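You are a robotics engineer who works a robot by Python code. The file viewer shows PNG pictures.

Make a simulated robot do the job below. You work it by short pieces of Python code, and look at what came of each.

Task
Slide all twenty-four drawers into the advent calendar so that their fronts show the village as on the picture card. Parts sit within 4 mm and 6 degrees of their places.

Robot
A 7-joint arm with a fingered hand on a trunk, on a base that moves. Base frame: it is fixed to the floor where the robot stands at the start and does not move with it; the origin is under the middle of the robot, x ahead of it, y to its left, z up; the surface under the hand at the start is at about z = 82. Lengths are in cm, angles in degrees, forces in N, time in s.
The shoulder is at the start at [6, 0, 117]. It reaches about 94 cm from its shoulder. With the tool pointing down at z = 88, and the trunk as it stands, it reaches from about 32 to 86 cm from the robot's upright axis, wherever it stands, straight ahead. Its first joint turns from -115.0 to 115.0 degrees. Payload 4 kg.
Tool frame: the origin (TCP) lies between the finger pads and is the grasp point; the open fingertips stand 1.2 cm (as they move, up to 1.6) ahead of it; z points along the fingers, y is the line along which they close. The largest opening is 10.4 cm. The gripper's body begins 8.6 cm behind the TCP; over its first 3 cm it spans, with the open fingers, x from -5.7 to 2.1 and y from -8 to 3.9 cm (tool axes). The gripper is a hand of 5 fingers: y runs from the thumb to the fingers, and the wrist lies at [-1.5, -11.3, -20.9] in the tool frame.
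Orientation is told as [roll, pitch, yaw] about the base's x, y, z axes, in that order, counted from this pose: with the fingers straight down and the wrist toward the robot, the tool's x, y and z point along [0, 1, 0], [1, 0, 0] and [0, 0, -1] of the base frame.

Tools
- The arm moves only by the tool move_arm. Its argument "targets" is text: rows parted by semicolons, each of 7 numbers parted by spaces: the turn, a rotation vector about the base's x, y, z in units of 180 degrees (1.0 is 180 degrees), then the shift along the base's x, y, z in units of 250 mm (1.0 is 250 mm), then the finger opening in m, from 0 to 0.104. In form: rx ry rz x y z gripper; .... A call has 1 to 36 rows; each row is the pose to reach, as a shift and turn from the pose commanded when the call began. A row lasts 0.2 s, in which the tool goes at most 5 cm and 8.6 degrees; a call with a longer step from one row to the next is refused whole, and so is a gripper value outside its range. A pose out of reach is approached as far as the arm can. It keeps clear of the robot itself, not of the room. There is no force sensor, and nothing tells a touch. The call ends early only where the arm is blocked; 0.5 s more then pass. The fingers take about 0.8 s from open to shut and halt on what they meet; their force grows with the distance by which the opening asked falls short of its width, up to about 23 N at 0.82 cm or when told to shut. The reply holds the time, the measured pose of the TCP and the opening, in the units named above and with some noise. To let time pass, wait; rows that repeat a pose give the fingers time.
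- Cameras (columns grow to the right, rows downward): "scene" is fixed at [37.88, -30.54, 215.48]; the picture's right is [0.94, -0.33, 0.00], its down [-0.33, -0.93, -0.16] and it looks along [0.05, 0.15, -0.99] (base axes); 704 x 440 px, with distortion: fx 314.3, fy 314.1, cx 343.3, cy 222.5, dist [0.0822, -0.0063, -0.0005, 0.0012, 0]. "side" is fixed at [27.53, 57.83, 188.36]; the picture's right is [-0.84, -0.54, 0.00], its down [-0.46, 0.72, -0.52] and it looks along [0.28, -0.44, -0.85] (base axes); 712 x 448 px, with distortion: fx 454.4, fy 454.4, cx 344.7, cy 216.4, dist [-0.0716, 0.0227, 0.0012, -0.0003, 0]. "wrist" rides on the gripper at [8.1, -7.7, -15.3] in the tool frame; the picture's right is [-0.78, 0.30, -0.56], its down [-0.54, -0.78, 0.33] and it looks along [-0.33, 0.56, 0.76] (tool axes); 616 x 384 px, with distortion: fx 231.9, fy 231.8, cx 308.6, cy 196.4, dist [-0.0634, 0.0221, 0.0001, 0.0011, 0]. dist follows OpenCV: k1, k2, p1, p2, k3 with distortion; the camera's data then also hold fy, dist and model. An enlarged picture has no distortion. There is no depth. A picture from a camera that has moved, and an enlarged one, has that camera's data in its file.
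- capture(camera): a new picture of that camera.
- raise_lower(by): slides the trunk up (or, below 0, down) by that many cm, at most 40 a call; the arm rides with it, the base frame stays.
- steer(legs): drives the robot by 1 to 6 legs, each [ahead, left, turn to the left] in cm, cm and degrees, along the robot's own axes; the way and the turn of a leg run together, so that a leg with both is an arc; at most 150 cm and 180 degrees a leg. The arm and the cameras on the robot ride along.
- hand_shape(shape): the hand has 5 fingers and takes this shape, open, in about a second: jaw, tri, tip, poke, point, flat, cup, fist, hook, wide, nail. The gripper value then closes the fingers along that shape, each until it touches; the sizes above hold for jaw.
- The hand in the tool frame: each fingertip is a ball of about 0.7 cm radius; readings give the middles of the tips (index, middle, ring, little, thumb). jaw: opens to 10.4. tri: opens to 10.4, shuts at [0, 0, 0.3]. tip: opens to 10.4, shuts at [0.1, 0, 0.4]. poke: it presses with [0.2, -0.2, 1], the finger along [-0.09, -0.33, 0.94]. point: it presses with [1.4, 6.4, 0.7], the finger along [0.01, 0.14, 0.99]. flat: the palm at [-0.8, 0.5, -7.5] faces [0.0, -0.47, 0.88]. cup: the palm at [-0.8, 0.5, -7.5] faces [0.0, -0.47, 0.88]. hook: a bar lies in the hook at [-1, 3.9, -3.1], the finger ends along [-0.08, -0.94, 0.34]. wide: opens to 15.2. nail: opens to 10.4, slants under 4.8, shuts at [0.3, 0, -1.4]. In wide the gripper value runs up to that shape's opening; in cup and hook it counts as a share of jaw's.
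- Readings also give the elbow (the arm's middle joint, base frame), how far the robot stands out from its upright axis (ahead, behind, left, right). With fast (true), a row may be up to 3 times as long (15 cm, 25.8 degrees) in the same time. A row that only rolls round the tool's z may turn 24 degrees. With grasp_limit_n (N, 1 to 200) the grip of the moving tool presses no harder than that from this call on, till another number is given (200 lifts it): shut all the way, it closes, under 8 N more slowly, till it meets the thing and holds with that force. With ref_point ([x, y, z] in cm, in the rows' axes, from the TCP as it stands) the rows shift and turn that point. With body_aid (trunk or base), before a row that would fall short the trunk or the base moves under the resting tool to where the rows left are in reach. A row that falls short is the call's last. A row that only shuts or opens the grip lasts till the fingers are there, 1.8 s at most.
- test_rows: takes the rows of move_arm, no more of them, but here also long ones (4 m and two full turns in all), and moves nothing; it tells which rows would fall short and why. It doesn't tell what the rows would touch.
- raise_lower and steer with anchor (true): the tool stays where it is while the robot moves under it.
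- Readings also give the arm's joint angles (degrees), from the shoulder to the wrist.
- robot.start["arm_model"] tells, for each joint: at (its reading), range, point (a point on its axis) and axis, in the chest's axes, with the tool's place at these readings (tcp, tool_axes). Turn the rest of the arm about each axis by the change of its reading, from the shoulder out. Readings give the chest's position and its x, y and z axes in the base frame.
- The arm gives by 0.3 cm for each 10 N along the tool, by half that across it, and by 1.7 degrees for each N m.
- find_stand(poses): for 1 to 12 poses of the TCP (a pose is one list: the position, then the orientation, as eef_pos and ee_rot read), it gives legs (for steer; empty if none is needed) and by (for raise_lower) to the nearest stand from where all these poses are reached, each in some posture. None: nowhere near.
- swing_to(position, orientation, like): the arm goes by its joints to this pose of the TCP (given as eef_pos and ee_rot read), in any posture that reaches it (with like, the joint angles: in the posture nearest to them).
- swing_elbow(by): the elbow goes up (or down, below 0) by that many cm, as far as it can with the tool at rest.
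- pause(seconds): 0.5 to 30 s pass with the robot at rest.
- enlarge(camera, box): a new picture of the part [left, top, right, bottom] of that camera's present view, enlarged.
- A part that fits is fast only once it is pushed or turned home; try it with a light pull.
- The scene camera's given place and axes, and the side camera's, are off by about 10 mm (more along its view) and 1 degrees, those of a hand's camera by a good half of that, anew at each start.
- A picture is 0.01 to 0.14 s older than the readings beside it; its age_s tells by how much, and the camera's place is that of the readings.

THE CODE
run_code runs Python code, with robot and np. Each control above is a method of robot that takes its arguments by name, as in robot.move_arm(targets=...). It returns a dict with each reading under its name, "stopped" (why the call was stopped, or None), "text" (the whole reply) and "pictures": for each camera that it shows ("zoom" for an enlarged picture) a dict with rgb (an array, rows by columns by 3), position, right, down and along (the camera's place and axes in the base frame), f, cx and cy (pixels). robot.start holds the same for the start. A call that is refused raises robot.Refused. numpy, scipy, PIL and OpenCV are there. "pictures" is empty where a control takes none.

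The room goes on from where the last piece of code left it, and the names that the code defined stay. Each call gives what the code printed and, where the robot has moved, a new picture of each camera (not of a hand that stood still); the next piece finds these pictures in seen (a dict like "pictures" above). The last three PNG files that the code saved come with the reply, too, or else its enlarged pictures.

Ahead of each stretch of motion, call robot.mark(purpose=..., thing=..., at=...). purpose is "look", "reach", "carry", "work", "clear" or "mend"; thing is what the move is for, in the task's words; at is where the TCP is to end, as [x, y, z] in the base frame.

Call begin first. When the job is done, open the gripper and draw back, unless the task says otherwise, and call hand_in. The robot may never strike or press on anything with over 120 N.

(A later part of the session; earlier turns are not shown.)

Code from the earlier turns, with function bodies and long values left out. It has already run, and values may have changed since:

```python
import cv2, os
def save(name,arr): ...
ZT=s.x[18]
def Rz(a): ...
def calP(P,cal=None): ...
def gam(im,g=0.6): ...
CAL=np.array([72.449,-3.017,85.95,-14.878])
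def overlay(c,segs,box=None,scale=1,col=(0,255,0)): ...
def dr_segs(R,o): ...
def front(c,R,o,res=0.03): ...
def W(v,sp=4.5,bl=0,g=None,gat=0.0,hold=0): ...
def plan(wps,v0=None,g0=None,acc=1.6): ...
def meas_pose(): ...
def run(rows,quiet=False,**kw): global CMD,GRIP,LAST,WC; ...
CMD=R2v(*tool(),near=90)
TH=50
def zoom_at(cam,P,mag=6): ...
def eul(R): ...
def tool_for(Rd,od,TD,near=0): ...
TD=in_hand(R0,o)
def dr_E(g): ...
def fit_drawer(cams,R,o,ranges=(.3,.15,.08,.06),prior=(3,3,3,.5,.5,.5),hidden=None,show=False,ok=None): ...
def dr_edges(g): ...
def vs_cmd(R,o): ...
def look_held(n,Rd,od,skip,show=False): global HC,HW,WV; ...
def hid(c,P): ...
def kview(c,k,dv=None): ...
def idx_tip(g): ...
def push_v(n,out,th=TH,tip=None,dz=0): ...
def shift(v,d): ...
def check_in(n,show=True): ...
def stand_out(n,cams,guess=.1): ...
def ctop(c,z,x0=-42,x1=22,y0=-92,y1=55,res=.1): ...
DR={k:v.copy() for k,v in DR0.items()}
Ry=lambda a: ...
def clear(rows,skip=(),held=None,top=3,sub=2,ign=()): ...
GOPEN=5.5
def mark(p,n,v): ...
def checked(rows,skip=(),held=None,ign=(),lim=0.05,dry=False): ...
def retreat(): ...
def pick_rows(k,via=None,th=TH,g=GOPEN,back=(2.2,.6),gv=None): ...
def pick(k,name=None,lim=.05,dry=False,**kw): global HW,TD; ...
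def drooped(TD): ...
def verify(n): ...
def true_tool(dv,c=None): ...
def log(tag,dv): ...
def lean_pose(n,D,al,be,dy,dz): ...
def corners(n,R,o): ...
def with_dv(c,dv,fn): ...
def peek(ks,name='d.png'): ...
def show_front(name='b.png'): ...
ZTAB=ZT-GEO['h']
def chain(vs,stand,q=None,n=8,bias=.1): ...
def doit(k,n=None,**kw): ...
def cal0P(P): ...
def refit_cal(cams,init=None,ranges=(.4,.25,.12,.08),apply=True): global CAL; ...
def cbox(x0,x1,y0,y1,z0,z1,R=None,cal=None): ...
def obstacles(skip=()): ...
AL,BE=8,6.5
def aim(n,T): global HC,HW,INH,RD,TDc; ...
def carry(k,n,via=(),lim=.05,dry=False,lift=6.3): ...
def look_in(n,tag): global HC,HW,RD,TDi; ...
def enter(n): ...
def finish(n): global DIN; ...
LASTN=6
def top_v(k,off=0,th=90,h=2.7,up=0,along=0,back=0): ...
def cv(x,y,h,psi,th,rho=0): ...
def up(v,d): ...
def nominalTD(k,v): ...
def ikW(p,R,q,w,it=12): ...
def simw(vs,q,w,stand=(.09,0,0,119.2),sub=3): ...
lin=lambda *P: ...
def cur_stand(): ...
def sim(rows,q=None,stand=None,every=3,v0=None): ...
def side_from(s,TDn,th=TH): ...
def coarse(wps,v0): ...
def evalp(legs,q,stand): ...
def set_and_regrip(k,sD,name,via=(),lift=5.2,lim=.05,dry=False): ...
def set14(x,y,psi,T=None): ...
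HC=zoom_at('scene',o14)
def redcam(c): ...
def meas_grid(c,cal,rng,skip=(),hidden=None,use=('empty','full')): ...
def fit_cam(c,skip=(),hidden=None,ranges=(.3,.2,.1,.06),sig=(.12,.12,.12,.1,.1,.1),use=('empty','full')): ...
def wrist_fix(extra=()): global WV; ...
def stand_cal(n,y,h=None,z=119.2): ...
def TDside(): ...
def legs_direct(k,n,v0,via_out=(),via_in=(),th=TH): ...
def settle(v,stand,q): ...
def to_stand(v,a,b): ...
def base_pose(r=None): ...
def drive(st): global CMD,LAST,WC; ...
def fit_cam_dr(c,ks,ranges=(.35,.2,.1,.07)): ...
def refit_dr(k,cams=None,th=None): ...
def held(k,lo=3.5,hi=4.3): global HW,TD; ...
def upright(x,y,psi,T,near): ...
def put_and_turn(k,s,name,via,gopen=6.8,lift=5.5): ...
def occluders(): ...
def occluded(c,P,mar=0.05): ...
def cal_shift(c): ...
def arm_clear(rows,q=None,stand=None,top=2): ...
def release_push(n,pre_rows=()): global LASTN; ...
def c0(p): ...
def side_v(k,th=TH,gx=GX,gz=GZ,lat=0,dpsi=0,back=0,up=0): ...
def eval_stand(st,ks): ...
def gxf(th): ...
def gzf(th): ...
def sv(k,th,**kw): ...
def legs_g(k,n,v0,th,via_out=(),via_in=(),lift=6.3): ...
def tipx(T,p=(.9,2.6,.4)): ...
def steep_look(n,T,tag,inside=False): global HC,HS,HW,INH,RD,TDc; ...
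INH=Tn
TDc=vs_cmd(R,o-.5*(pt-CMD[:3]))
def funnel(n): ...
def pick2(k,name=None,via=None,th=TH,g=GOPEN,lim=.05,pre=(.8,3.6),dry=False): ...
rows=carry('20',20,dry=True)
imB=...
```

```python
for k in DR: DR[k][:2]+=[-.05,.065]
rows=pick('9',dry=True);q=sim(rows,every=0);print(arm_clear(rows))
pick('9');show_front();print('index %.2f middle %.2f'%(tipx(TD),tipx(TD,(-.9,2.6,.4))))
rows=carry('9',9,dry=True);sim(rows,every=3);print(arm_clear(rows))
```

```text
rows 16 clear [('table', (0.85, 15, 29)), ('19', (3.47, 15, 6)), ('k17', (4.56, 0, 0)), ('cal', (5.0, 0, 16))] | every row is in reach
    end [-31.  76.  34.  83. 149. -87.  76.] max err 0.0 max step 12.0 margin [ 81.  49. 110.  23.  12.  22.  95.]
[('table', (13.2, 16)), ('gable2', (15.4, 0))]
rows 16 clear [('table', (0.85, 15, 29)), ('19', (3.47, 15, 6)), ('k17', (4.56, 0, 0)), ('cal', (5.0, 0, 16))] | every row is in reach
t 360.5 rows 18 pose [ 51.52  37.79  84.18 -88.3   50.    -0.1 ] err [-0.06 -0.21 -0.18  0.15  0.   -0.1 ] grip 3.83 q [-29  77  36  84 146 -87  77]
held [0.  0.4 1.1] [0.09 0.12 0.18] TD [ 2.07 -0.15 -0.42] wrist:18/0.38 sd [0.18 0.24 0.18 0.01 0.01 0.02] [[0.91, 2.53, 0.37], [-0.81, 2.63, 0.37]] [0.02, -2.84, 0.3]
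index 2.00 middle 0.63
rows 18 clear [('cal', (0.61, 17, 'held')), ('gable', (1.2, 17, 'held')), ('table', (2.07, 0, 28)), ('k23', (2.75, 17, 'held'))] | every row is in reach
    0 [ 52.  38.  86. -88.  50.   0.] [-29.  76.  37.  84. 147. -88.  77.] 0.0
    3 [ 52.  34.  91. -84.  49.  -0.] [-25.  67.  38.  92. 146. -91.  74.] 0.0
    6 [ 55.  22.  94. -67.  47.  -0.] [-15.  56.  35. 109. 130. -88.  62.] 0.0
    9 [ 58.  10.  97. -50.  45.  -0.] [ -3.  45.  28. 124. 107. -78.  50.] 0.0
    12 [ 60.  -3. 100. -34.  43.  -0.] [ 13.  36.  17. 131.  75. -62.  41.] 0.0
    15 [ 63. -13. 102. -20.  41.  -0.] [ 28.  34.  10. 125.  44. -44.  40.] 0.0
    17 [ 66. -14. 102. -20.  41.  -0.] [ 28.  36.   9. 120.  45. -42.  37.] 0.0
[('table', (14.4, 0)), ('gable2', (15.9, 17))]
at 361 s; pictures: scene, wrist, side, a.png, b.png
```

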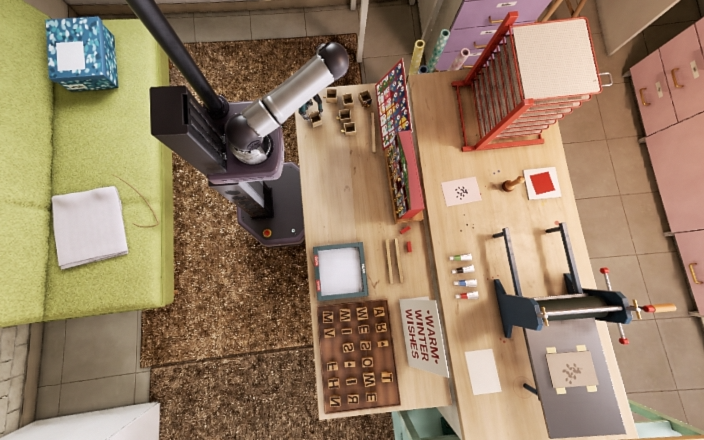

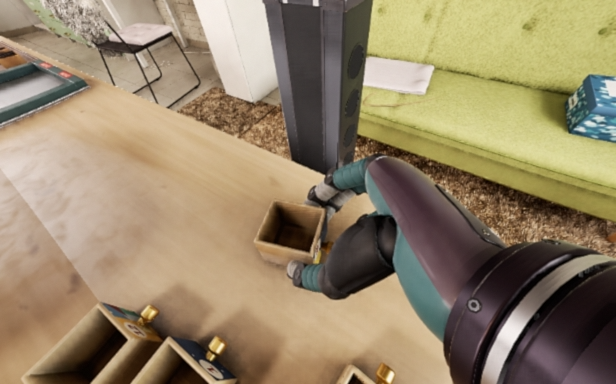

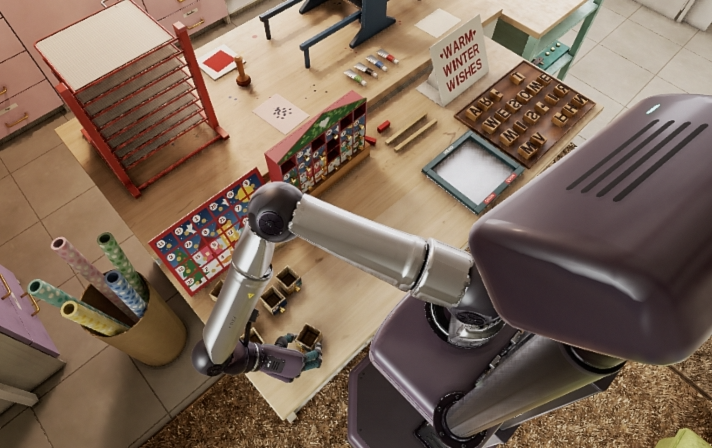

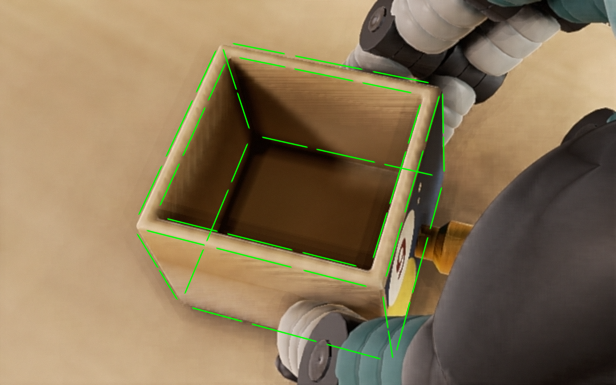

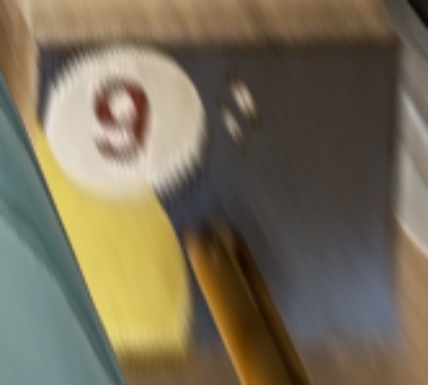

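```python
carry('9',9);enter(9);finish(9)
```

```text
rows 18 clear [('cal', (0.61, 17, 'held')), ('gable', (1.2, 17, 'held')), ('table', (2.07, 0, 28)), ('k23', (2.75, 17, 'held'))] | every row is in reach
t 364.6 rows 18 pose [ 65.72 -14.3  102.07 -19.6   41.3   -0.  ] err [ 0.13 -0.04 -0.03  0.04  0.03  0.08] grip 3.75 q [ 30  36  11 120  45 -42  37]
cam [ 0.01 -0.02 -0.02 -0.08  0.04 -0.02] n 11 med 0.48 sd [0.09 0.11 0.11 0.05 0.04 0.06]
9 pre true-cmd [ 0.01 -0.05 -0.04  0.07  0.17  0.02] read-cmd [ 0.13 -0.01 -0.03  0.04  0.03  0.08]
wrist [-1.07 -0.14  0.09 -0.11 -7.89 -6.69] wrist:18/0.28 sd [0.18 0.16 0.15 0.01 0.01 0.02] slip [-0.2 -0.1 -0.3] [ 0.02  0.02 -0.03]
both  [-1.05 -0.16  0.05 -0.12 -7.88 -6.66] wrist:18/0.49 scene:13/0.77 sd [0.17 0.2  0.16 0.01 0.01 0.01] lead corner [-0.54  0.25  0.1 ]
9 in true-cmd [-0.19 -0.14 -0.15  0.05 -0.07  0.14] read-cmd [-0.18 -0.09 -0.18  0.06 -0.06  0.24]
in [ 0.66 -0.05  0.04  0.18 -6.   -1.39] wrist:8/0.23 scene:12/0.36 sd [0.31 0.37 0.25 0.01 0.01 0.02] slip [ 0.1 -4.3 -0.4] [-0.14 -0.    0.1 ] [[0.91, 0.09, 0.09], [0.8, -0.01, 0.08], [0.51, 0.1, -0.0], [0.4, -0.02, 0.01]] calendar [0.02 0.   0.01]
DIN 1.84
t 372.3 rows 10 pose [ 68.03 -11.52 101.2  -12.    50.1    0.2 ] err [-0.27 -0.1  -0.15  0.27  0.1   0.2 ] grip 5.64 q [ 25  35   9 117  53 -34  21]
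stands out 9 [('wrist', 0.01, 5), ('scene', 0.02, 5), ('side', 0.12, 2)] calendar [ 0.04  0.06 -0.14]
at 372 s; pictures: scene, wrist, side, a.png, b.png, c.png
```

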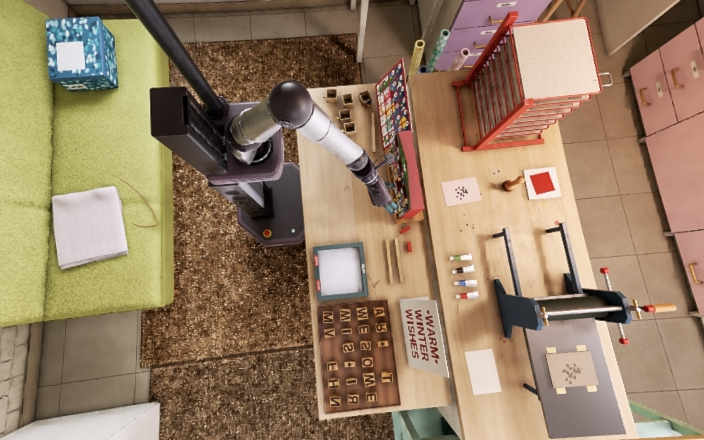

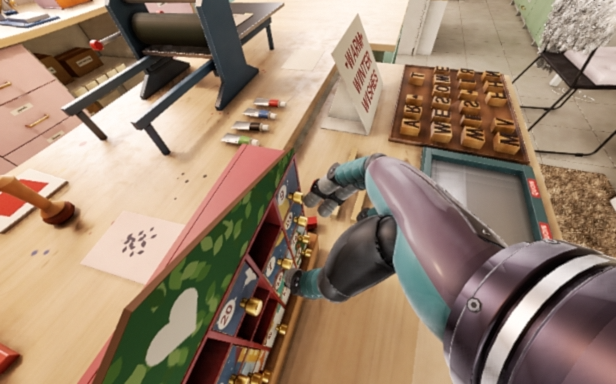

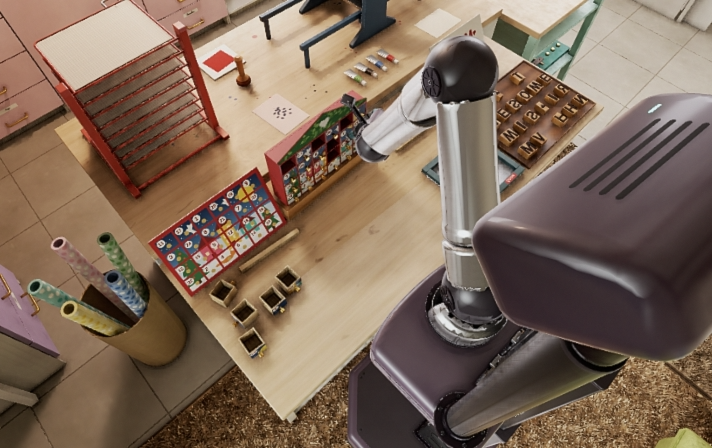

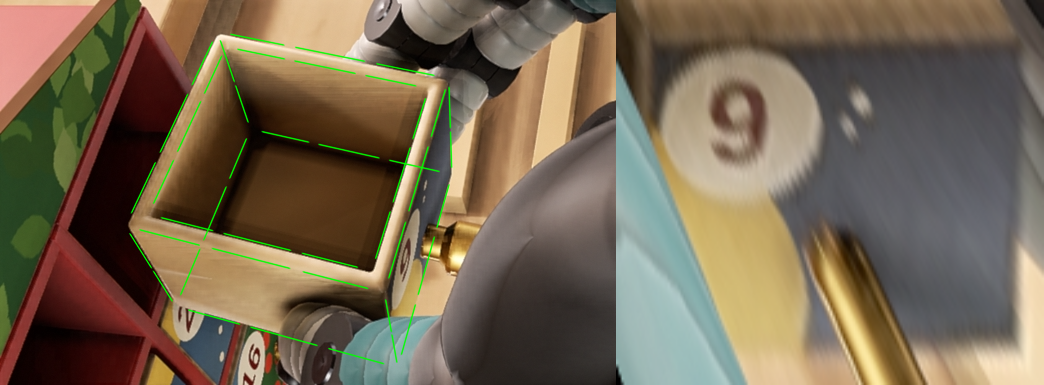

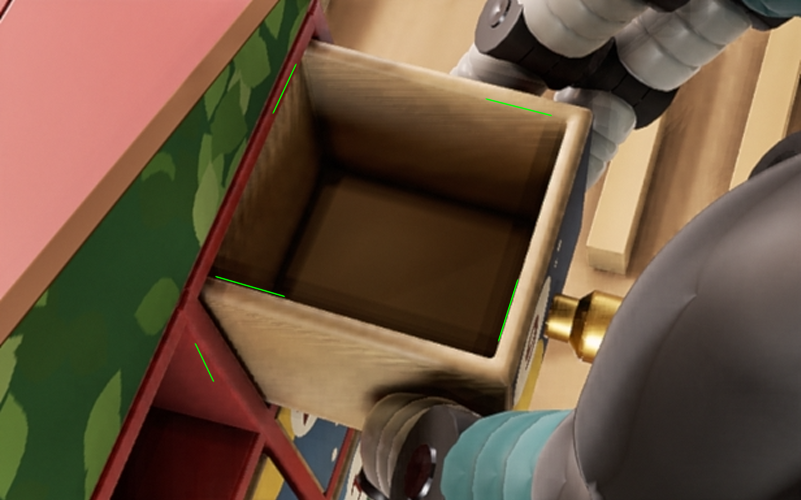

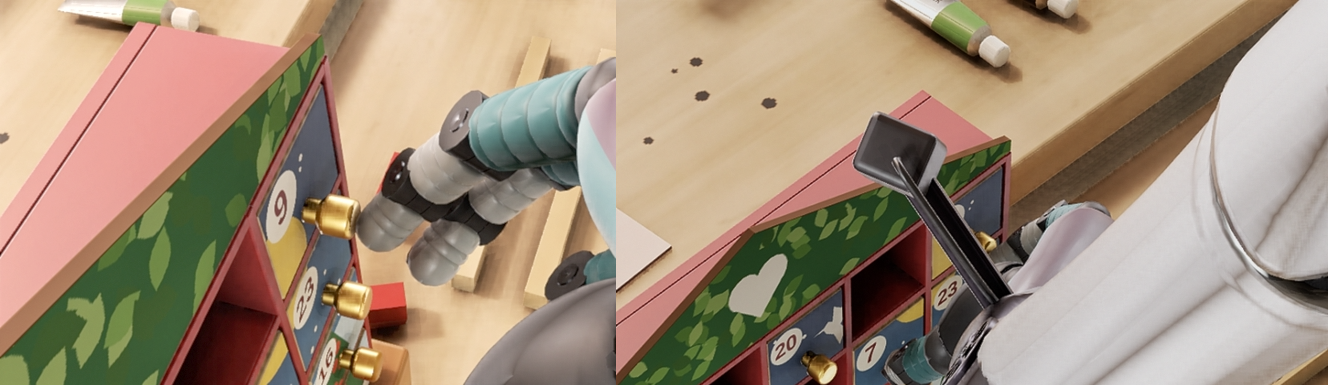

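```python
def enter(n,ez=0.):
    D0=corners(n,*RD)[0,0]
    P=[(max(-.1,D0+.05),AL,BE,.25,.28),(.24,AL,BE,.24,.26),(.34,AL,BE,-.16,-.24+ez),(.55,3,2.5,-.14,-.22+ez),(.95,1.5,1,-.06,-.12+ez)]
    vs=[tool_for(*lean_pose(n,*x),TDc) for x in P]
    run(plan([W(vs[0],sp=.45,bl=.06),W(vs[1],sp=.35,bl=.05),W(vs[2],sp=.35,bl=.05),W(vs[3],sp=2.2,bl=.1),W(vs[4],sp=1.)]),quiet=True)
    if not look_in(n,'%d in'%n): raise RuntimeError('entry not certain')
rows=pick('19',dry=True);q=sim(rows,every=0);print(arm_clear(rows))
pick('19');show_front();print('index %.2f middle %.2f'%(tipx(TD),tipx(TD,(-.9,2.6,.4))))
refit_cal([zoom_at('scene',calP([0,7,12])),zoom_at('scene',calP([0,-7,12])),zoom_at('side',calP([0,-6,12])),zoom_at('side',calP([0,6,12]))],ranges=(.2,.12,.08),apply=False);print(CAL,cal_shift(zoom_at('scene',calP([0,0,10])))[0].round(2))
rows=carry('19',19,dry=True);sim(rows,every=0);print(arm_clear(rows))
```

```text
rows 19 clear [('table', (0.85, 18, 29)), ('k20', (4.51, 0, 0)), ('1', (4.54, 18, 18)), ('B', (4.83, 18, 16))] | every row is in reach
    end [-45.  76.  35.  89. 106. -90.  47.] max err 0.0 max step 7.0 margin [ 67.  49. 107.  16.  54.  21. 125.]
[('table', (14.3, 19)), ('gable2', (15.0, 0))]
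rows 19 clear [('table', (0.85, 18, 29)), ('k20', (4.51, 0, 0)), ('1', (4.54, 18, 18)), ('B', (4.83, 18, 16))] | every row is in reach
t 378.9 rows 21 pose [ 60.5   45.1   84.29 -18.6   50.2   -0.1 ] err [-0.2   0.2  -0.07  0.2   0.2  -0.1 ] grip 3.92 q [-46  75  35  89 106 -89  47]
held [ 0.1  0.1 -0.1] [0.06 0.2  0.01] TD [ 2.37 -0.14 -0.11] wrist:18/0.14 sd [0.16 0.15 0.15 0.01 0.01 0.02] [[0.87, 2.45, 0.41], [-0.91, 2.52, 0.37]] [0.02, -2.9, 0.27]
index 1.61 middle 0.23
calendar [ 72.85   -3.474  86.929 -12.303] vs start [ 0.74 -0.03] 1.88 68 0.17
[ 72.849  -3.463  86.929 -12.275] [ 0.05  0.07 -0.12]
rows 18 clear [('cal', (0.61, 17, 'held')), ('gable', (1.2, 17, 'held')), ('B', (1.98, 0, 'held')), ('table', (2.08, 0, 28))] | every row is in reach
    end [ 19.  34.   7. 124.  51. -44.  38.] max err 0.0 max step 7.0 margin [ 67.  49. 109.  17.  55.  23. 124.]
[('table', (15.5, 0)), ('gable2', (16.5, 17))]
at 379 s; pictures: scene, wrist, side, a.png, b.png
```

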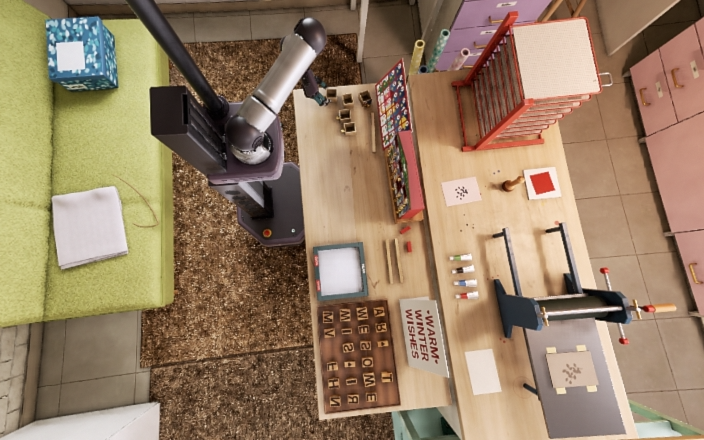

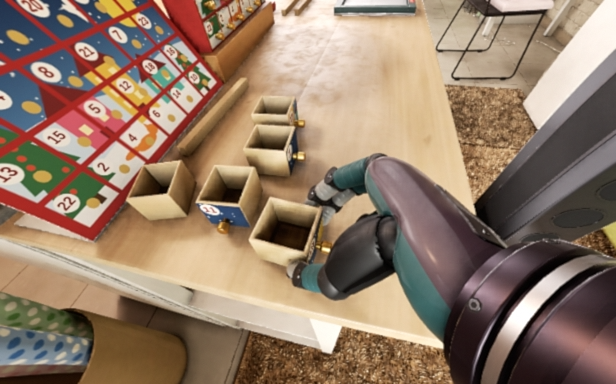

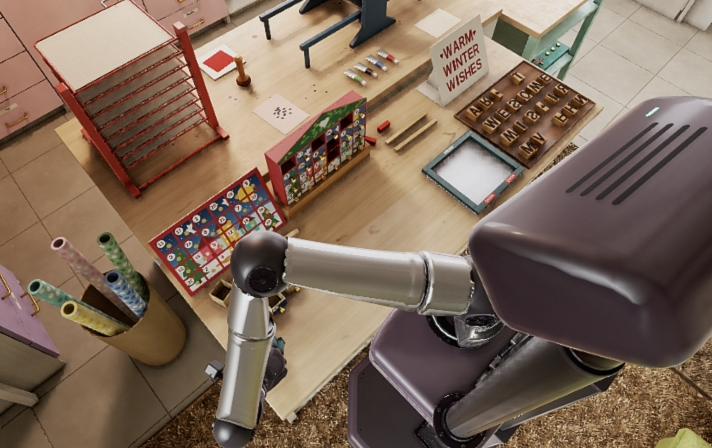

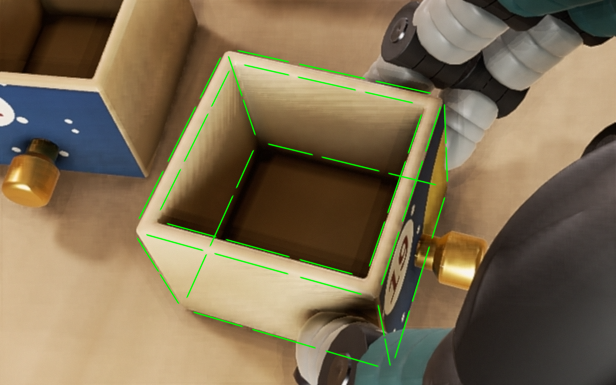

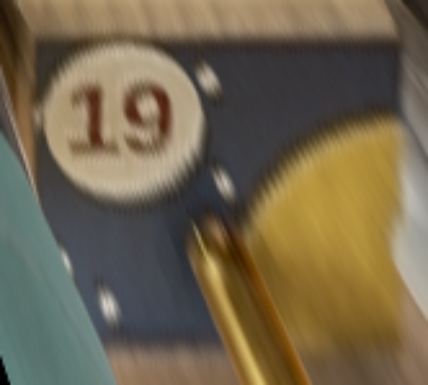

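```python
_cs=cal_shift;SH0=np.zeros(3)
def cal_shift(c):
    r=_cs(c);return (r[0]-SH0,)+tuple(r[1:])
def seat(k,n,ez=.06,**kw):
    global SH0
    carry(k,n,**kw);SH0=_cs(HC)[0];print('calendar before',SH0.round(2));enter(n,ez);return finish(n)
seat('19',19)
```

```text
rows 18 clear [('cal', (0.61, 17, 'held')), ('gable', (1.2, 17, 'held')), ('B', (1.98, 0, 'held')), ('table', (2.08, 0, 28))] | every row is in reach
t 383.5 rows 18 pose [ 66.12  -9.27 102.07 -18.7   41.6   -0.1 ] err [-0.09  0.06 -0.03 -0.11 -0.07  0.03] grip 3.9 q [ 20  34   8 125  50 -45  39]
cam [ 0.09 -0.04 -0.03 -0.02  0.05 -0.02] n 18 med 0.47 sd [0.11 0.1  0.09 0.05 0.05 0.05]
19 pre true-cmd [-0.23  0.03  0.03 -0.02 -0.03  0.11] read-cmd [-0.1   0.04 -0.03 -0.11 -0.07  0.03]
wrist [-1.29 -0.06  0.21  0.29 -8.12 -6.49] wrist:18/0.14 sd [0.18 0.16 0.15 0.01 0.01 0.02] slip [ 0.2 -0.1  0.1] [0.04 0.01 0.  ]
both  [-1.27 -0.08  0.17  0.25 -8.19 -6.46] wrist:18/0.49 scene:13/0.55 sd [0.2  0.26 0.17 0.01 0.01 0.01] lead corner [-0.75  0.16  0.24]
calendar before [ 0.02  0.06 -0.11]
19 in true-cmd [-0.19  0.   -0.06 -0.04 -0.11 -0.21] read-cmd [-0.18 -0.06 -0.1  -0.17 -0.26 -0.13]
in [ 0.83  0.01  0.01 -0.05 -4.29 -2.02] wrist:11/0.46 scene:11/0.85 sd [0.36 0.24 0.26 0.01 0.01 0.02] slip [ 0.2 -2.7 -1. ] [-0.04 -0.03  0.04] [[1.05, 0.03, 0.04], [0.89, 0.05, 0.05], [0.76, 0.02, 0.03], [0.61, 0.06, 0.03]] calendar [0.02 0.04 0.01]
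DIN 2.2
t 390.2 rows 10 pose [ 69.2   -6.61 101.1  -12.2   50.     0.2 ] err [-0.13  0.08 -0.21  0.07  0.    0.2 ] grip 5.54 q [ 17  33   8 120  61 -38  21]
stands out 19 [('wrist', 0.01, 5), ('scene', 0.17, 5), ('side', -0.04, 3)] calendar [ 0.05  0.05 -0.02]
at 390 s; pictures: scene, wrist, side, a.png, b.png, c.png
```

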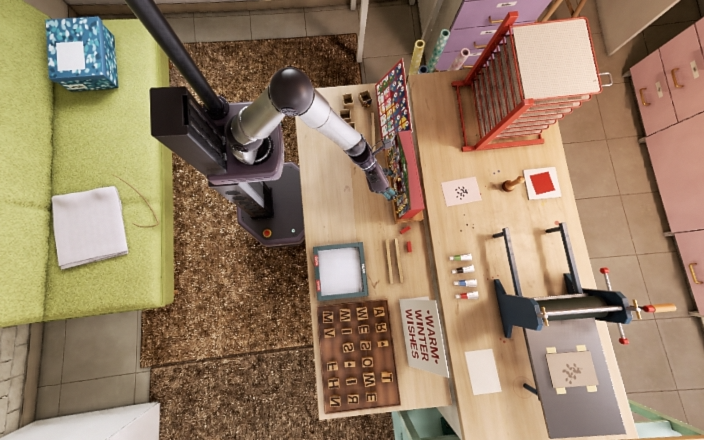

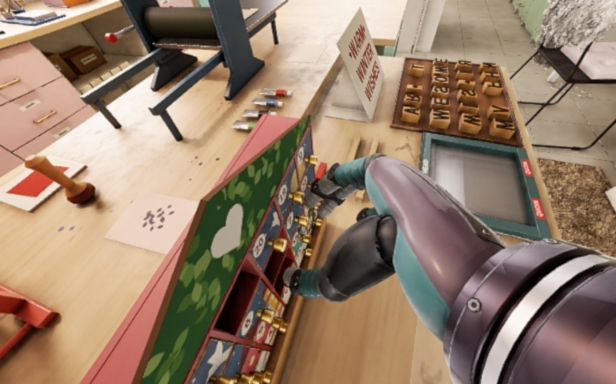

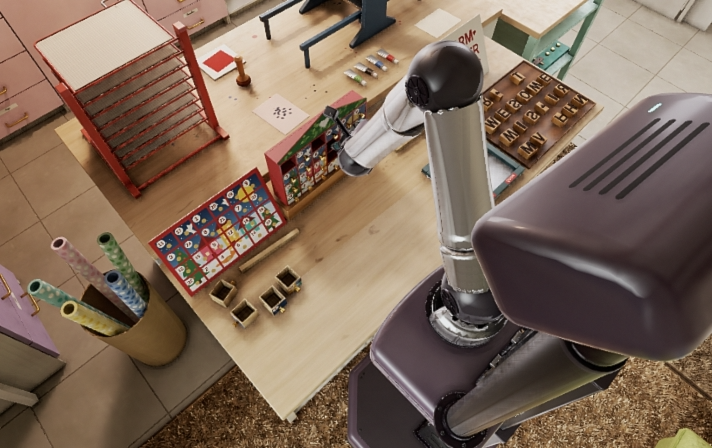

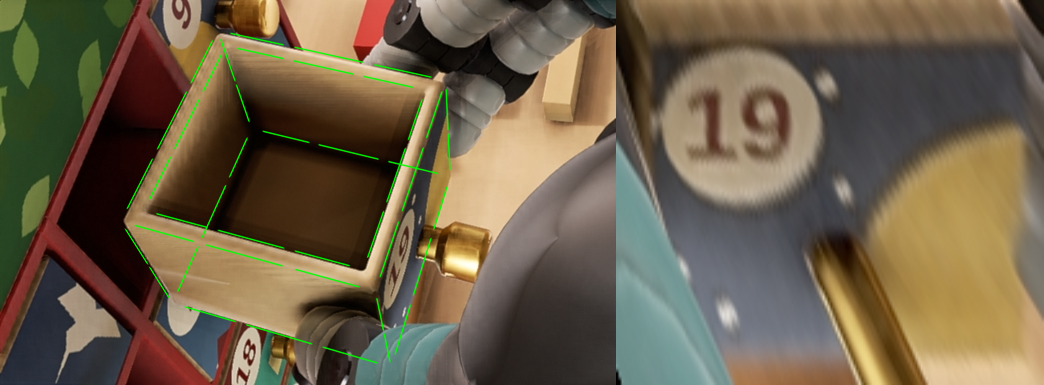

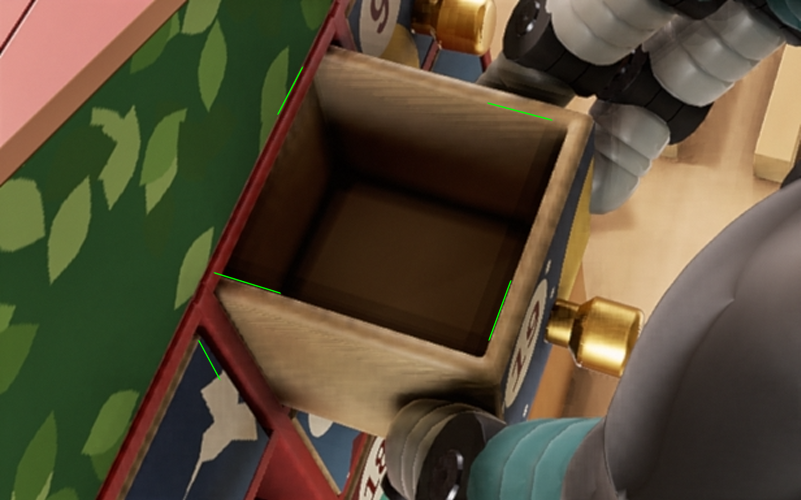

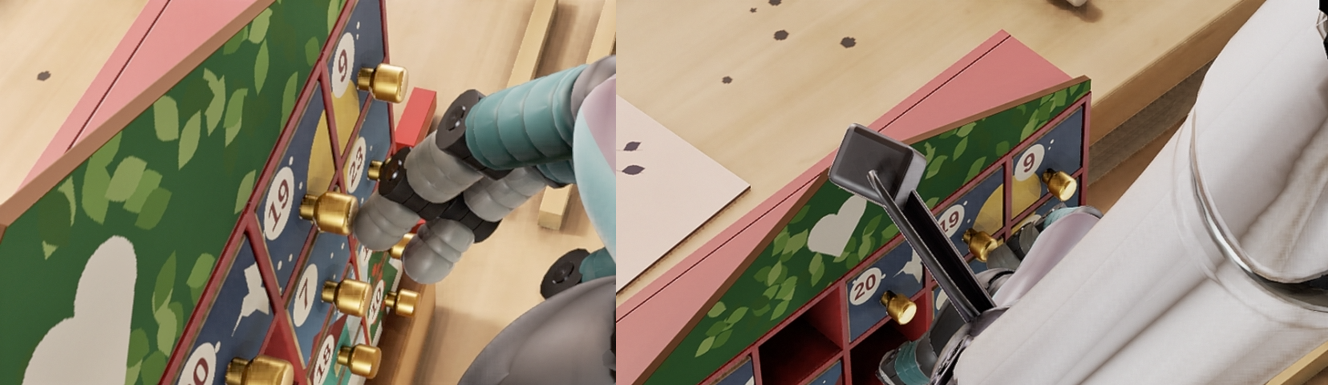

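```python
pick2('21',th=57,dry=True)
g=sv('21',57);rows=plan(retreat()+[W(sv('21',57,back=1.8,up=7.5),bl=3.5),W(g)]);sim(rows,every=2);print(clear(rows,['21'],top=5))
via=[W(cv(-11,20,13,45,54),bl=12)]
pick2('21',via=retreat()+via,th=57,dry=True)
```

```text
rows 20 clear [('card', (0.22, 19, 34)), ('k3', (0.55, 6, 18)), ('table', (0.97, 19, 29)), ('B', (1.12, 19, 2))] | every row is in reach
    end [  9.  69.  33. 102. -29. -19.  19.] max err 0.0 max step 9.0 margin [ 92.  48. 110.  19. 104.  76. 139.]
[('gable', (11.1, 15)), ('cal', (11.4, 15))]
    0 [ 68.  -6. 101. -12.  50.   0.] [ 17.  33.   9. 121.  60. -38.  22.] 0.0
    2 [ 66.  -3. 101.  -4.  51.   0.] [ 19.  30.  11. 129.  47. -39.  30.] 0.0
    4 [67.  3. 99. 10. 51.  0.] [ 20.  32.  15. 132.  32. -39.  33.] 0.0
    6 [69.  9. 98. 25. 52.  0.] [ 20.  34.  19. 133.  19. -39.  33.] 0.0
    8 [70. 15. 97. 40. 53.  0.] [ 20.  38.  22. 131.   8. -37.  31.] 0.0
    10 [72. 20. 95. 55. 54.  0.] [ 19.  42.  25. 127.  -2. -33.  28.] 0.0
    12 [74. 26. 94. 70. 55.  0.] [ 18.  47.  29. 121. -12. -27.  26.] 0.0
    14 [75. 32. 93. 85. 56.  0.] [ 16.  54.  34. 113. -23. -18.  23.] 0.0
    16 [76. 36. 88. 93. 57.  0.] [ 12.  64.  35. 105. -29. -16.  20.] 0.0
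    18 [76. 37. 84. 93. 57.  0.] [  9.  69.  33. 102. -29. -19.  19.] 0.0
[('card', (0.22, 18, 34)), ('k3', (0.52, 7, 18)), ('k19', (0.88, 0, 16)), ('table', (0.97, 18, 29)), ('B', (1.12, 18, 2))]
rows 20 clear [('card', (0.22, 19, 34)), ('table', (0.97, 19, 29)), ('B', (1.12, 19, 2)), ('stick', (1.9, 19, 60))] | every row is in reach
    end [  8.  68.  31. 102. -31. -19.  22.] max err 0.0 max step 9.0 margin [ 92.  48. 111.  14. 104.  70. 137.]
[('gable', (11.2, 15)), ('cal', (11.5, 16))]
at 390 s; pictures: scene, wrist, side
```

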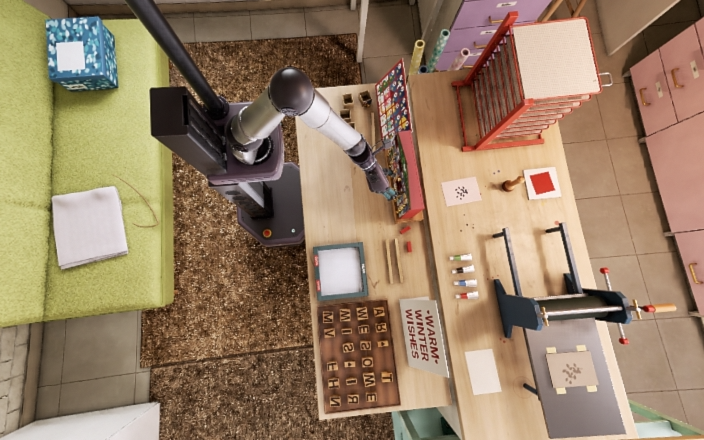

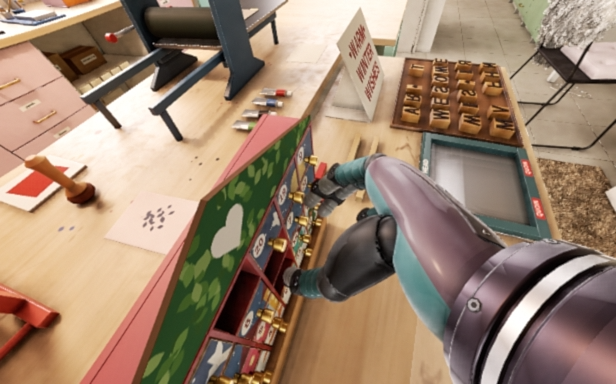

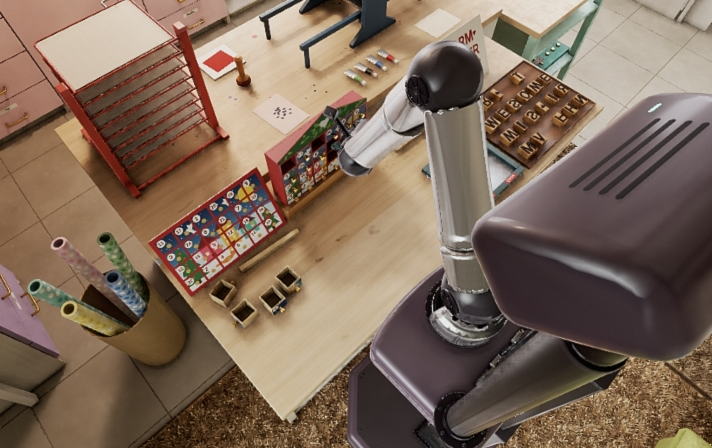

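```python
for th in(57,62,66):
    for g in(5.5,5.2):
        v=sv('21',th,lat=.08);print(th,g,clear([(v,g),(v,g)],['21'],top=3))
c_,R_,h_=obstacles()['card'];K=[c_+R_@(h_*[-1,sy,sz]) for sy,sz in((-1,-1),(1,-1),(1,1),(-1,1))]
segs=[(K[i],K[(i+1)%4]) for i in range(4)]
print(dr_segs(np.eye(3),np.zeros(3))[0])
P=cal0P([-2,42,0]);P[2]=ZTAB+2
sub=lambda a,b:[(a+(b-a)*t,a+(b-a)*(t+.03)) for t in np.arange(0,1,.05)]
S=sum([sub(*s) for s in segs],[])
save('a.png',overlay(zoom_at('side',P,5),S,scale=1.3));save('b.png',overlay(zoom_at('scene',P,6),S,scale=1.3))
```

```text
57 5.5 [('card', (0.29, 1, 34)), ('table', (0.97, 1, 29)), ('B', (1.05, 1, 2))]
57 5.2 [('card', (0.38, 1, 34)), ('table', (0.97, 1, 29)), ('B', (1.19, 1, 2))]
62 5.5 [('card', (0.45, 0, 34)), ('B', (1.0, 1, 2)), ('table', (1.06, 1, 29))]
62 5.2 [('card', (0.54, 0, 34)), ('table', (1.06, 1, 29)), ('B', (1.14, 0, 2))]
66 5.5 [('card', (0.58, 0, 34)), ('B', (0.96, 0, 2)), ('table', (1.14, 1, 29))]
66 5.2 [('card', (0.67, 0, 34)), ('B', (1.11, 0, 2)), ('table', (1.14, 1, 29))]
(array([ 2.398, -1.936,  0.   ]), array([ 2.398, -0.88 ,  0.   ]))
at 390 s; pictures: a.png, b.png
```

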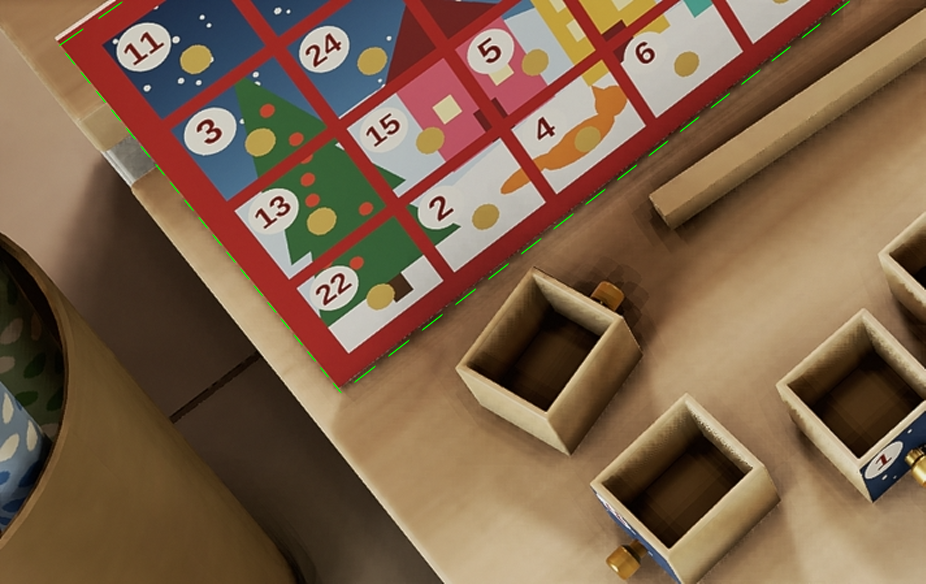

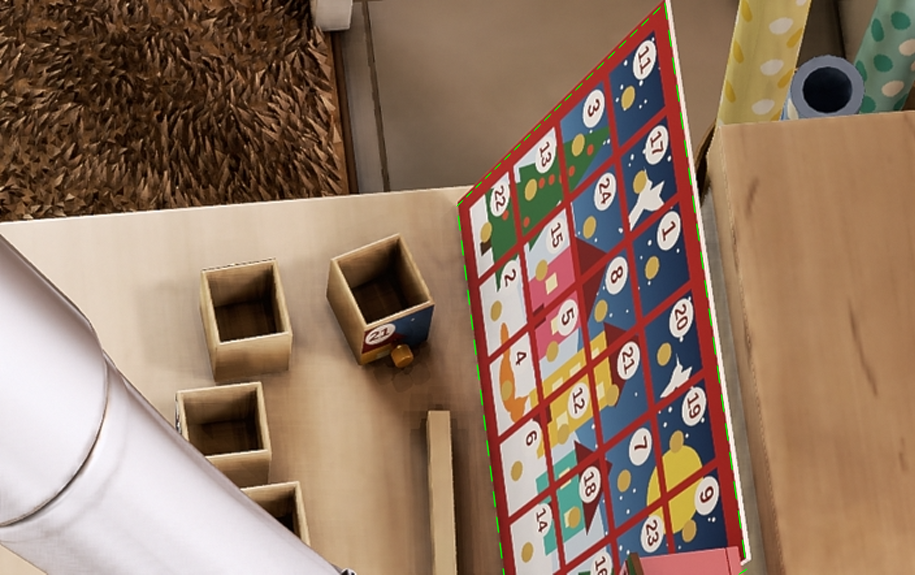

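```python
def pick2(k,name=None,via=None,th=TH,g=GOPEN,lim=.05,pre=(.8,3.6),lat=0.,dry=False):
    "as pick, with one hand-camera picture just above the drawer"
    f=(90-th)/40;G=lambda b,u:sv(k,th,back=b*f,up=u,lat=lat)
    via=retreat() if via is None else via
    r1=plan(via+[W(G(2.2,7.5),bl=3.5,g=g),W(G(*pre),sp=2.8)]);r2=plan([W(G(0,0),sp=1.6)],r1[-1][0],g)
    checked(r1[1:]+r2,[k],lim=lim,dry=dry,ign=['k%d'%LASTN]);q=sim(r1+r2,every=0);print(arm_clear(r1+r2))
    if dry: return q
    mark('reach',name or k,r2[-1][0]);run(r1)
    R0,o0=Rz(DR[k][2]),np.r_[DR[k][:2],ZT];c=zoom_at('wrist',o0-[0,0,1.5],4)
    R,o,info=fit_drawer([(c,None)],R0,o0,ranges=(.4,.2,.1,.06),prior=(.3,.3,3,.5,.5,.15),hidden=occluded);print('pre',eul(R0.T@R).round(1),((o-o0)@R0).round(2),info)
    if np.linalg.norm(o-o0)>.6 or int(info.split(':')[1].split('/')[0])<8: save('a.png',overlay(c,dr_segs(R,o)));raise RuntimeError('drawer not as expected')
    DR[k]=np.r_[o[:2],DR[k][2]+eul(R0.T@R)[2]]
    e=(meas_pose()-CMD)[:3];gv=G(0,0);gv[:3]-=.5*e
    run(plan([W(gv,sp=1.6)])+[(gv,0.)],grasp_limit_n=10);held(k);show_front();print('index %.2f middle %.2f'%(tipx(TD),tipx(TD,(-.9,2.6,.4))))
via=[W(cv(-10,19,13.5,45,57),bl=12)]
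pick2('21',via=retreat()+via,th=63,g=5.2,lat=.08,lim=.4)
vi=[W(cv(-10.5,21,13,45,59),bl=12)]
rows=carry('21',21,via=vi,dry=True);sim(rows,every=0);print(arm_clear(rows))
```

```text
rows 20 clear [('card', (0.57, 19, 34)), ('table', (1.08, 19, 29)), ('B', (1.13, 19, 2)), ('stick', (2.55, 19, 60))] | every row is in reach
    end [  2.  65.  28. 103. -18. -19.  13.] max err 0.0 max step 9.0 margin [ 92.  48. 116.  16. 104.  75. 139.]
[('gable', (12.9, 20)), ('cal', (13.2, 19))]
t 395.0 rows 18 pose [75.85 36.64 87.96 93.4  63.    0.3 ] err [ 0.01 -0.11 -0.11 -0.    0.    0.3 ] grip 5.15 q [  5  59  29 106 -18 -16  14]
pre [-0.   0.2 -0.1] [ 0.08 -0.07 -0.03] wrist:14/0.35 sd [0.34 0.2  0.23 0.02 0.01 0.04]
t 397.3 rows 4 pose [75.79 37.29 84.35 93.4  63.    0.3 ] err [-0.07 -0.14 -0.18  0.08  0.    0.3 ] grip 3.81 q [  2  64  27 104 -18 -20  13]
held [-0.8  0.7 -0.1] [ 0.09  0.02 -0.26] TD [ 1.71  0.07 -0.5 ] wrist:13/0.11 sd [0.4  0.18 0.24 0.02 0.01 0.04] [[0.89, 2.68, 0.37], [-0.85, 2.68, 0.36]] [-0.02, -2.76, 0.25]
index 2.11 middle 0.52
rows 20 clear [('cal', (0.61, 19, 'held')), ('k20', (1.1, 19, 'held')), ('card', (1.55, 0, 33)), ('B', (1.97, 0, 2))] | every row is in reach
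    end [  8.  36.   5. 119.  75. -40.  18.] max err 0.0 max step 8.0 margin [103.  50. 118.  16.  89.  74. 141.]
[('gable2', (13.1, 19)), ('gable', (13.3, 0))]
at 397 s; pictures: scene, wrist, side, a.png, b.png
```

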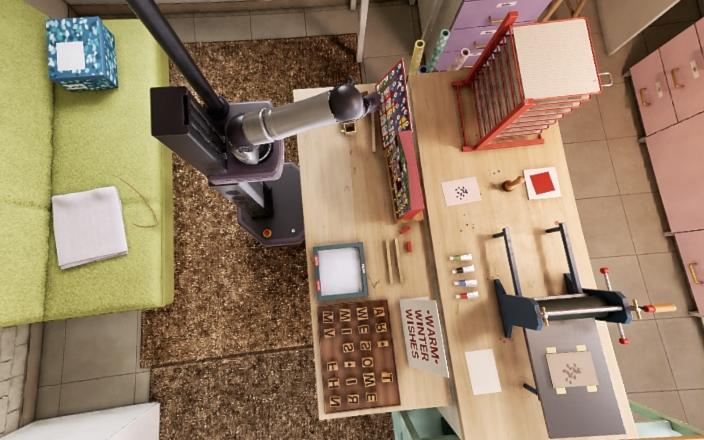

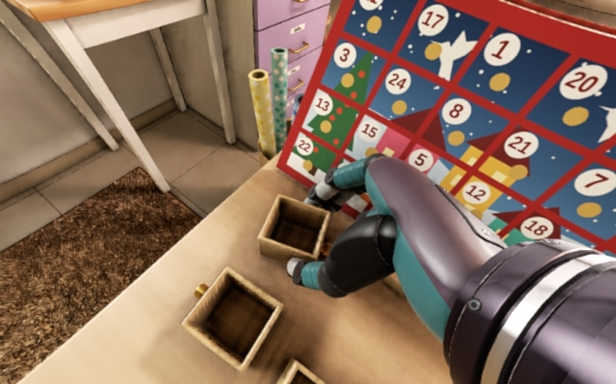

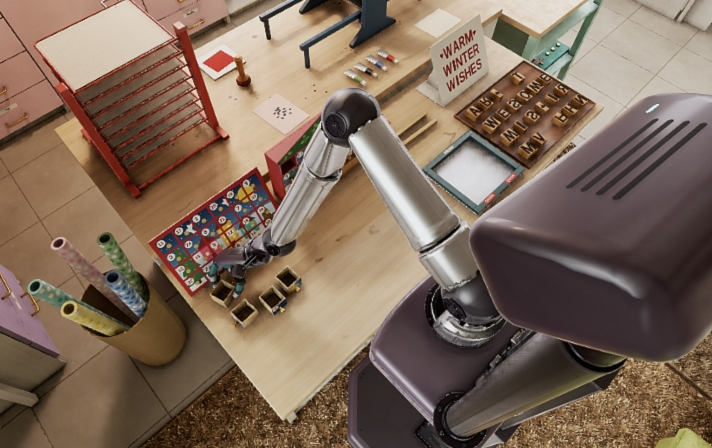

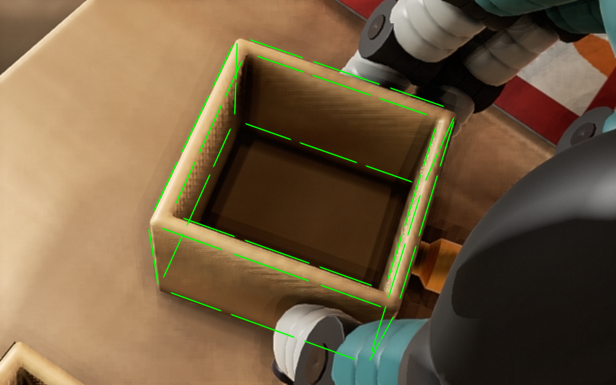

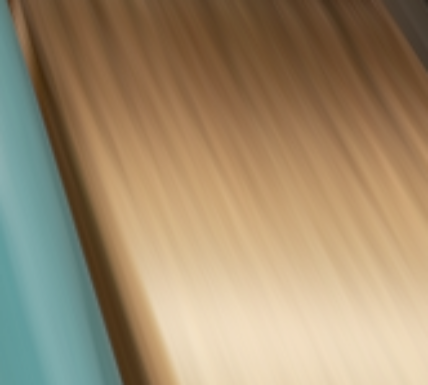

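```python
try: carry('21',21,via=vi)
except RuntimeError as e: print('ERR',e)
SH0=_cs(HC)[0];print('calendar before',SH0.round(2))
keep=(INH,TDc,RD)
Tn,pt=steep_look(21,INH,'pre');print('true-cmd',((pt-CMD[:3])@Rz(CAL[3])).round(2))
RDs=RD;INH,TDc,RD=keep
```

```text
rows 20 clear [('cal', (0.61, 19, 'held')), ('k20', (1.1, 19, 'held')), ('card', (1.55, 0, 33)), ('B', (1.97, 0, 2))] | every row is in reach
t 402.5 rows 20 pose [ 67.67  -4.47  98.   -18.3   54.     1.4 ] err [-0.05 -0.03 -0.23  0.14  0.07  0.24] grip 3.78 q [  8  36   4 120  74 -39  19]
cam [ 0.01 -0.08 -0.   -0.03 -0.06 -0.09] n 16 med 0.40 sd [0.09 0.11 0.08 0.04 0.03 0.03]
21 pre true-cmd [-0.1  -0.02 -0.18  0.16  0.16  0.21] read-cmd [-0.04 -0.04 -0.23  0.14  0.07  0.24]
wrist [-1.22 -0.01  0.16  1.82 -7.59 -7.  ] wrist:13/0.39 sd [0.3  0.38 0.22 0.01 0.01 0.03] slip [ 1.5  0.3 -0.6] [0.01 0.07 0.2 ]
both  [-1.19 -0.03  0.13  1.5  -8.78 -6.32] wrist:12/0.20 scene:10/0.92 sd [0.32 0.41 0.29 0.01 0.01 0.02] lead corner [-0.66  0.07  0.24]
calendar before [0.05 0.12 0.01]
wrist [-1.27 -0.02  0.05  1.79 -7.63 -6.97] wrist:13/0.34 sd [0.29 0.38 0.21 0.01 0.01 0.03] slip [ 0.2  1.1 -0.6] [0.01 0.04 0.08]
pre edges [('scene', 10), ('side', 2)] res [-0.   0.8 -0.6 -1.  -0.2  3.8 -0.1  0.2  0.2 -1.7 -0.1 -0.   0.8 -0.4 -0.1] shift [ 0.11 -0.03 -0.01] sd [0.02 0.02 0.07]
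rel [-1.16 -0.05  0.04  1.79 -7.63 -6.97] corners [[-0.65, 0.08, 0.16], [-1.16, 0.04, 0.02], [-1.16, 0.13, -0.06], [-1.68, -0.02, 0.08]] calendar [ 0.01 -0.01 -0.04]
true-cmd [-0.05 -0.05 -0.3 ]
at 402 s; pictures: scene, wrist, side, a.png, b.png, c.png
```

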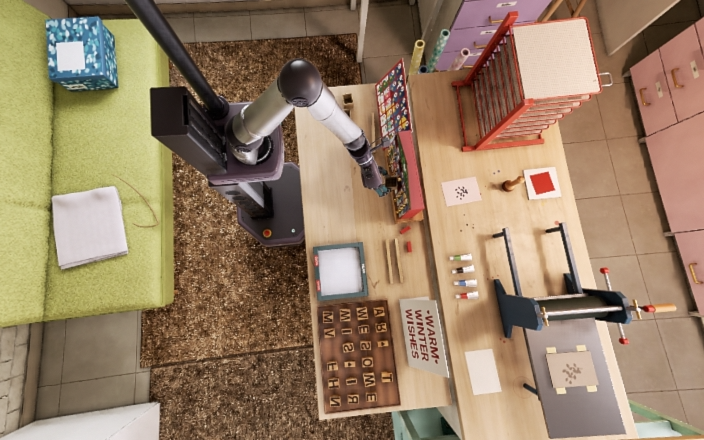

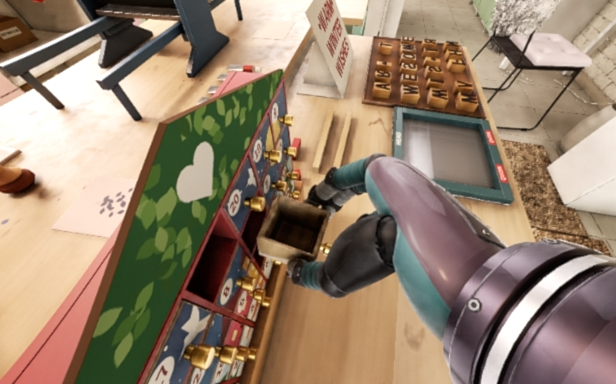

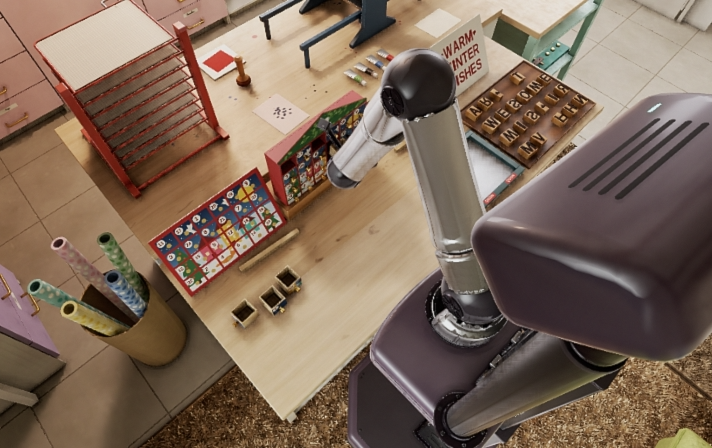

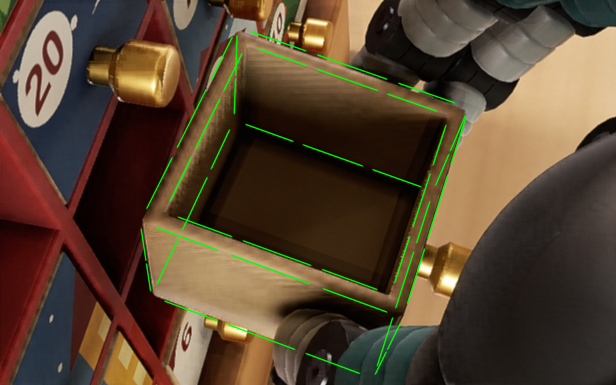

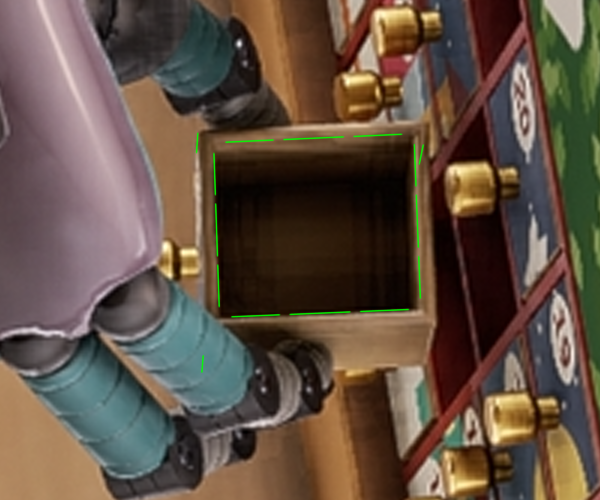

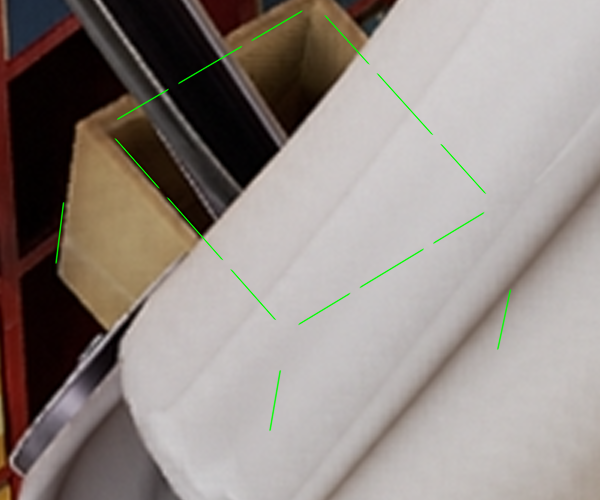

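```python
try: enter(21,.02);ok=True
except Exception as e: print('ERR',repr(e));ok=False
if ok: finish(21)
else: Ti,pi_=steep_look(21,INH,'in')
```

```text
21 in true-cmd [ 0.01 -0.09 -0.11  0.04  0.01  0.09] read-cmd [-0.02 -0.06 -0.16  0.11  0.19 -0.07]
in [ 0.86 -0.08 -0.26 -1.17 -0.62 -1.08] wrist:6/0.11 scene:3/0.43 sd [0.45 1.19 0.48 0.01 0.01 0.03] slip [-1.  1.  0.] [-0.04 -0.04 -0.09] [[0.92, 0.16, -0.27], [0.83, -0.07, -0.18], [0.88, 0.08, 0.34], [0.79, 0.0, 0.25]] calendar [ 0.01 -0.02 -0.09]
ERR RuntimeError('entry not certain')
wrist [ 0.84  0.06 -0.04 -0.32 -0.6  -1.03] wrist:6/0.11 sd [2.18 1.28 0.54 0.05 0.14 0.31] slip [-0.2  1.  -0. ] [-0.03  0.01  0.02]
in edges [('scene', 3), ('side', 0)] res [ 2.8  3.6 -0.7 -0.1 -0.7 -0.2] shift [ 0.01 -0.09 -0.03] sd [0.12 0.07 0.13]
rel [ 0.85 -0.02 -0.07 -0.32 -0.6  -1.03] corners [[0.91, 0.08, -0.05], [0.83, 0.01, -0.02], [0.87, 0.05, 0.12], [0.79, 0.03, 0.09]] calendar [ 0.   -0.01 -0.03]
at 405 s; pictures: scene, wrist, side, a.png, b.png, c.png
```

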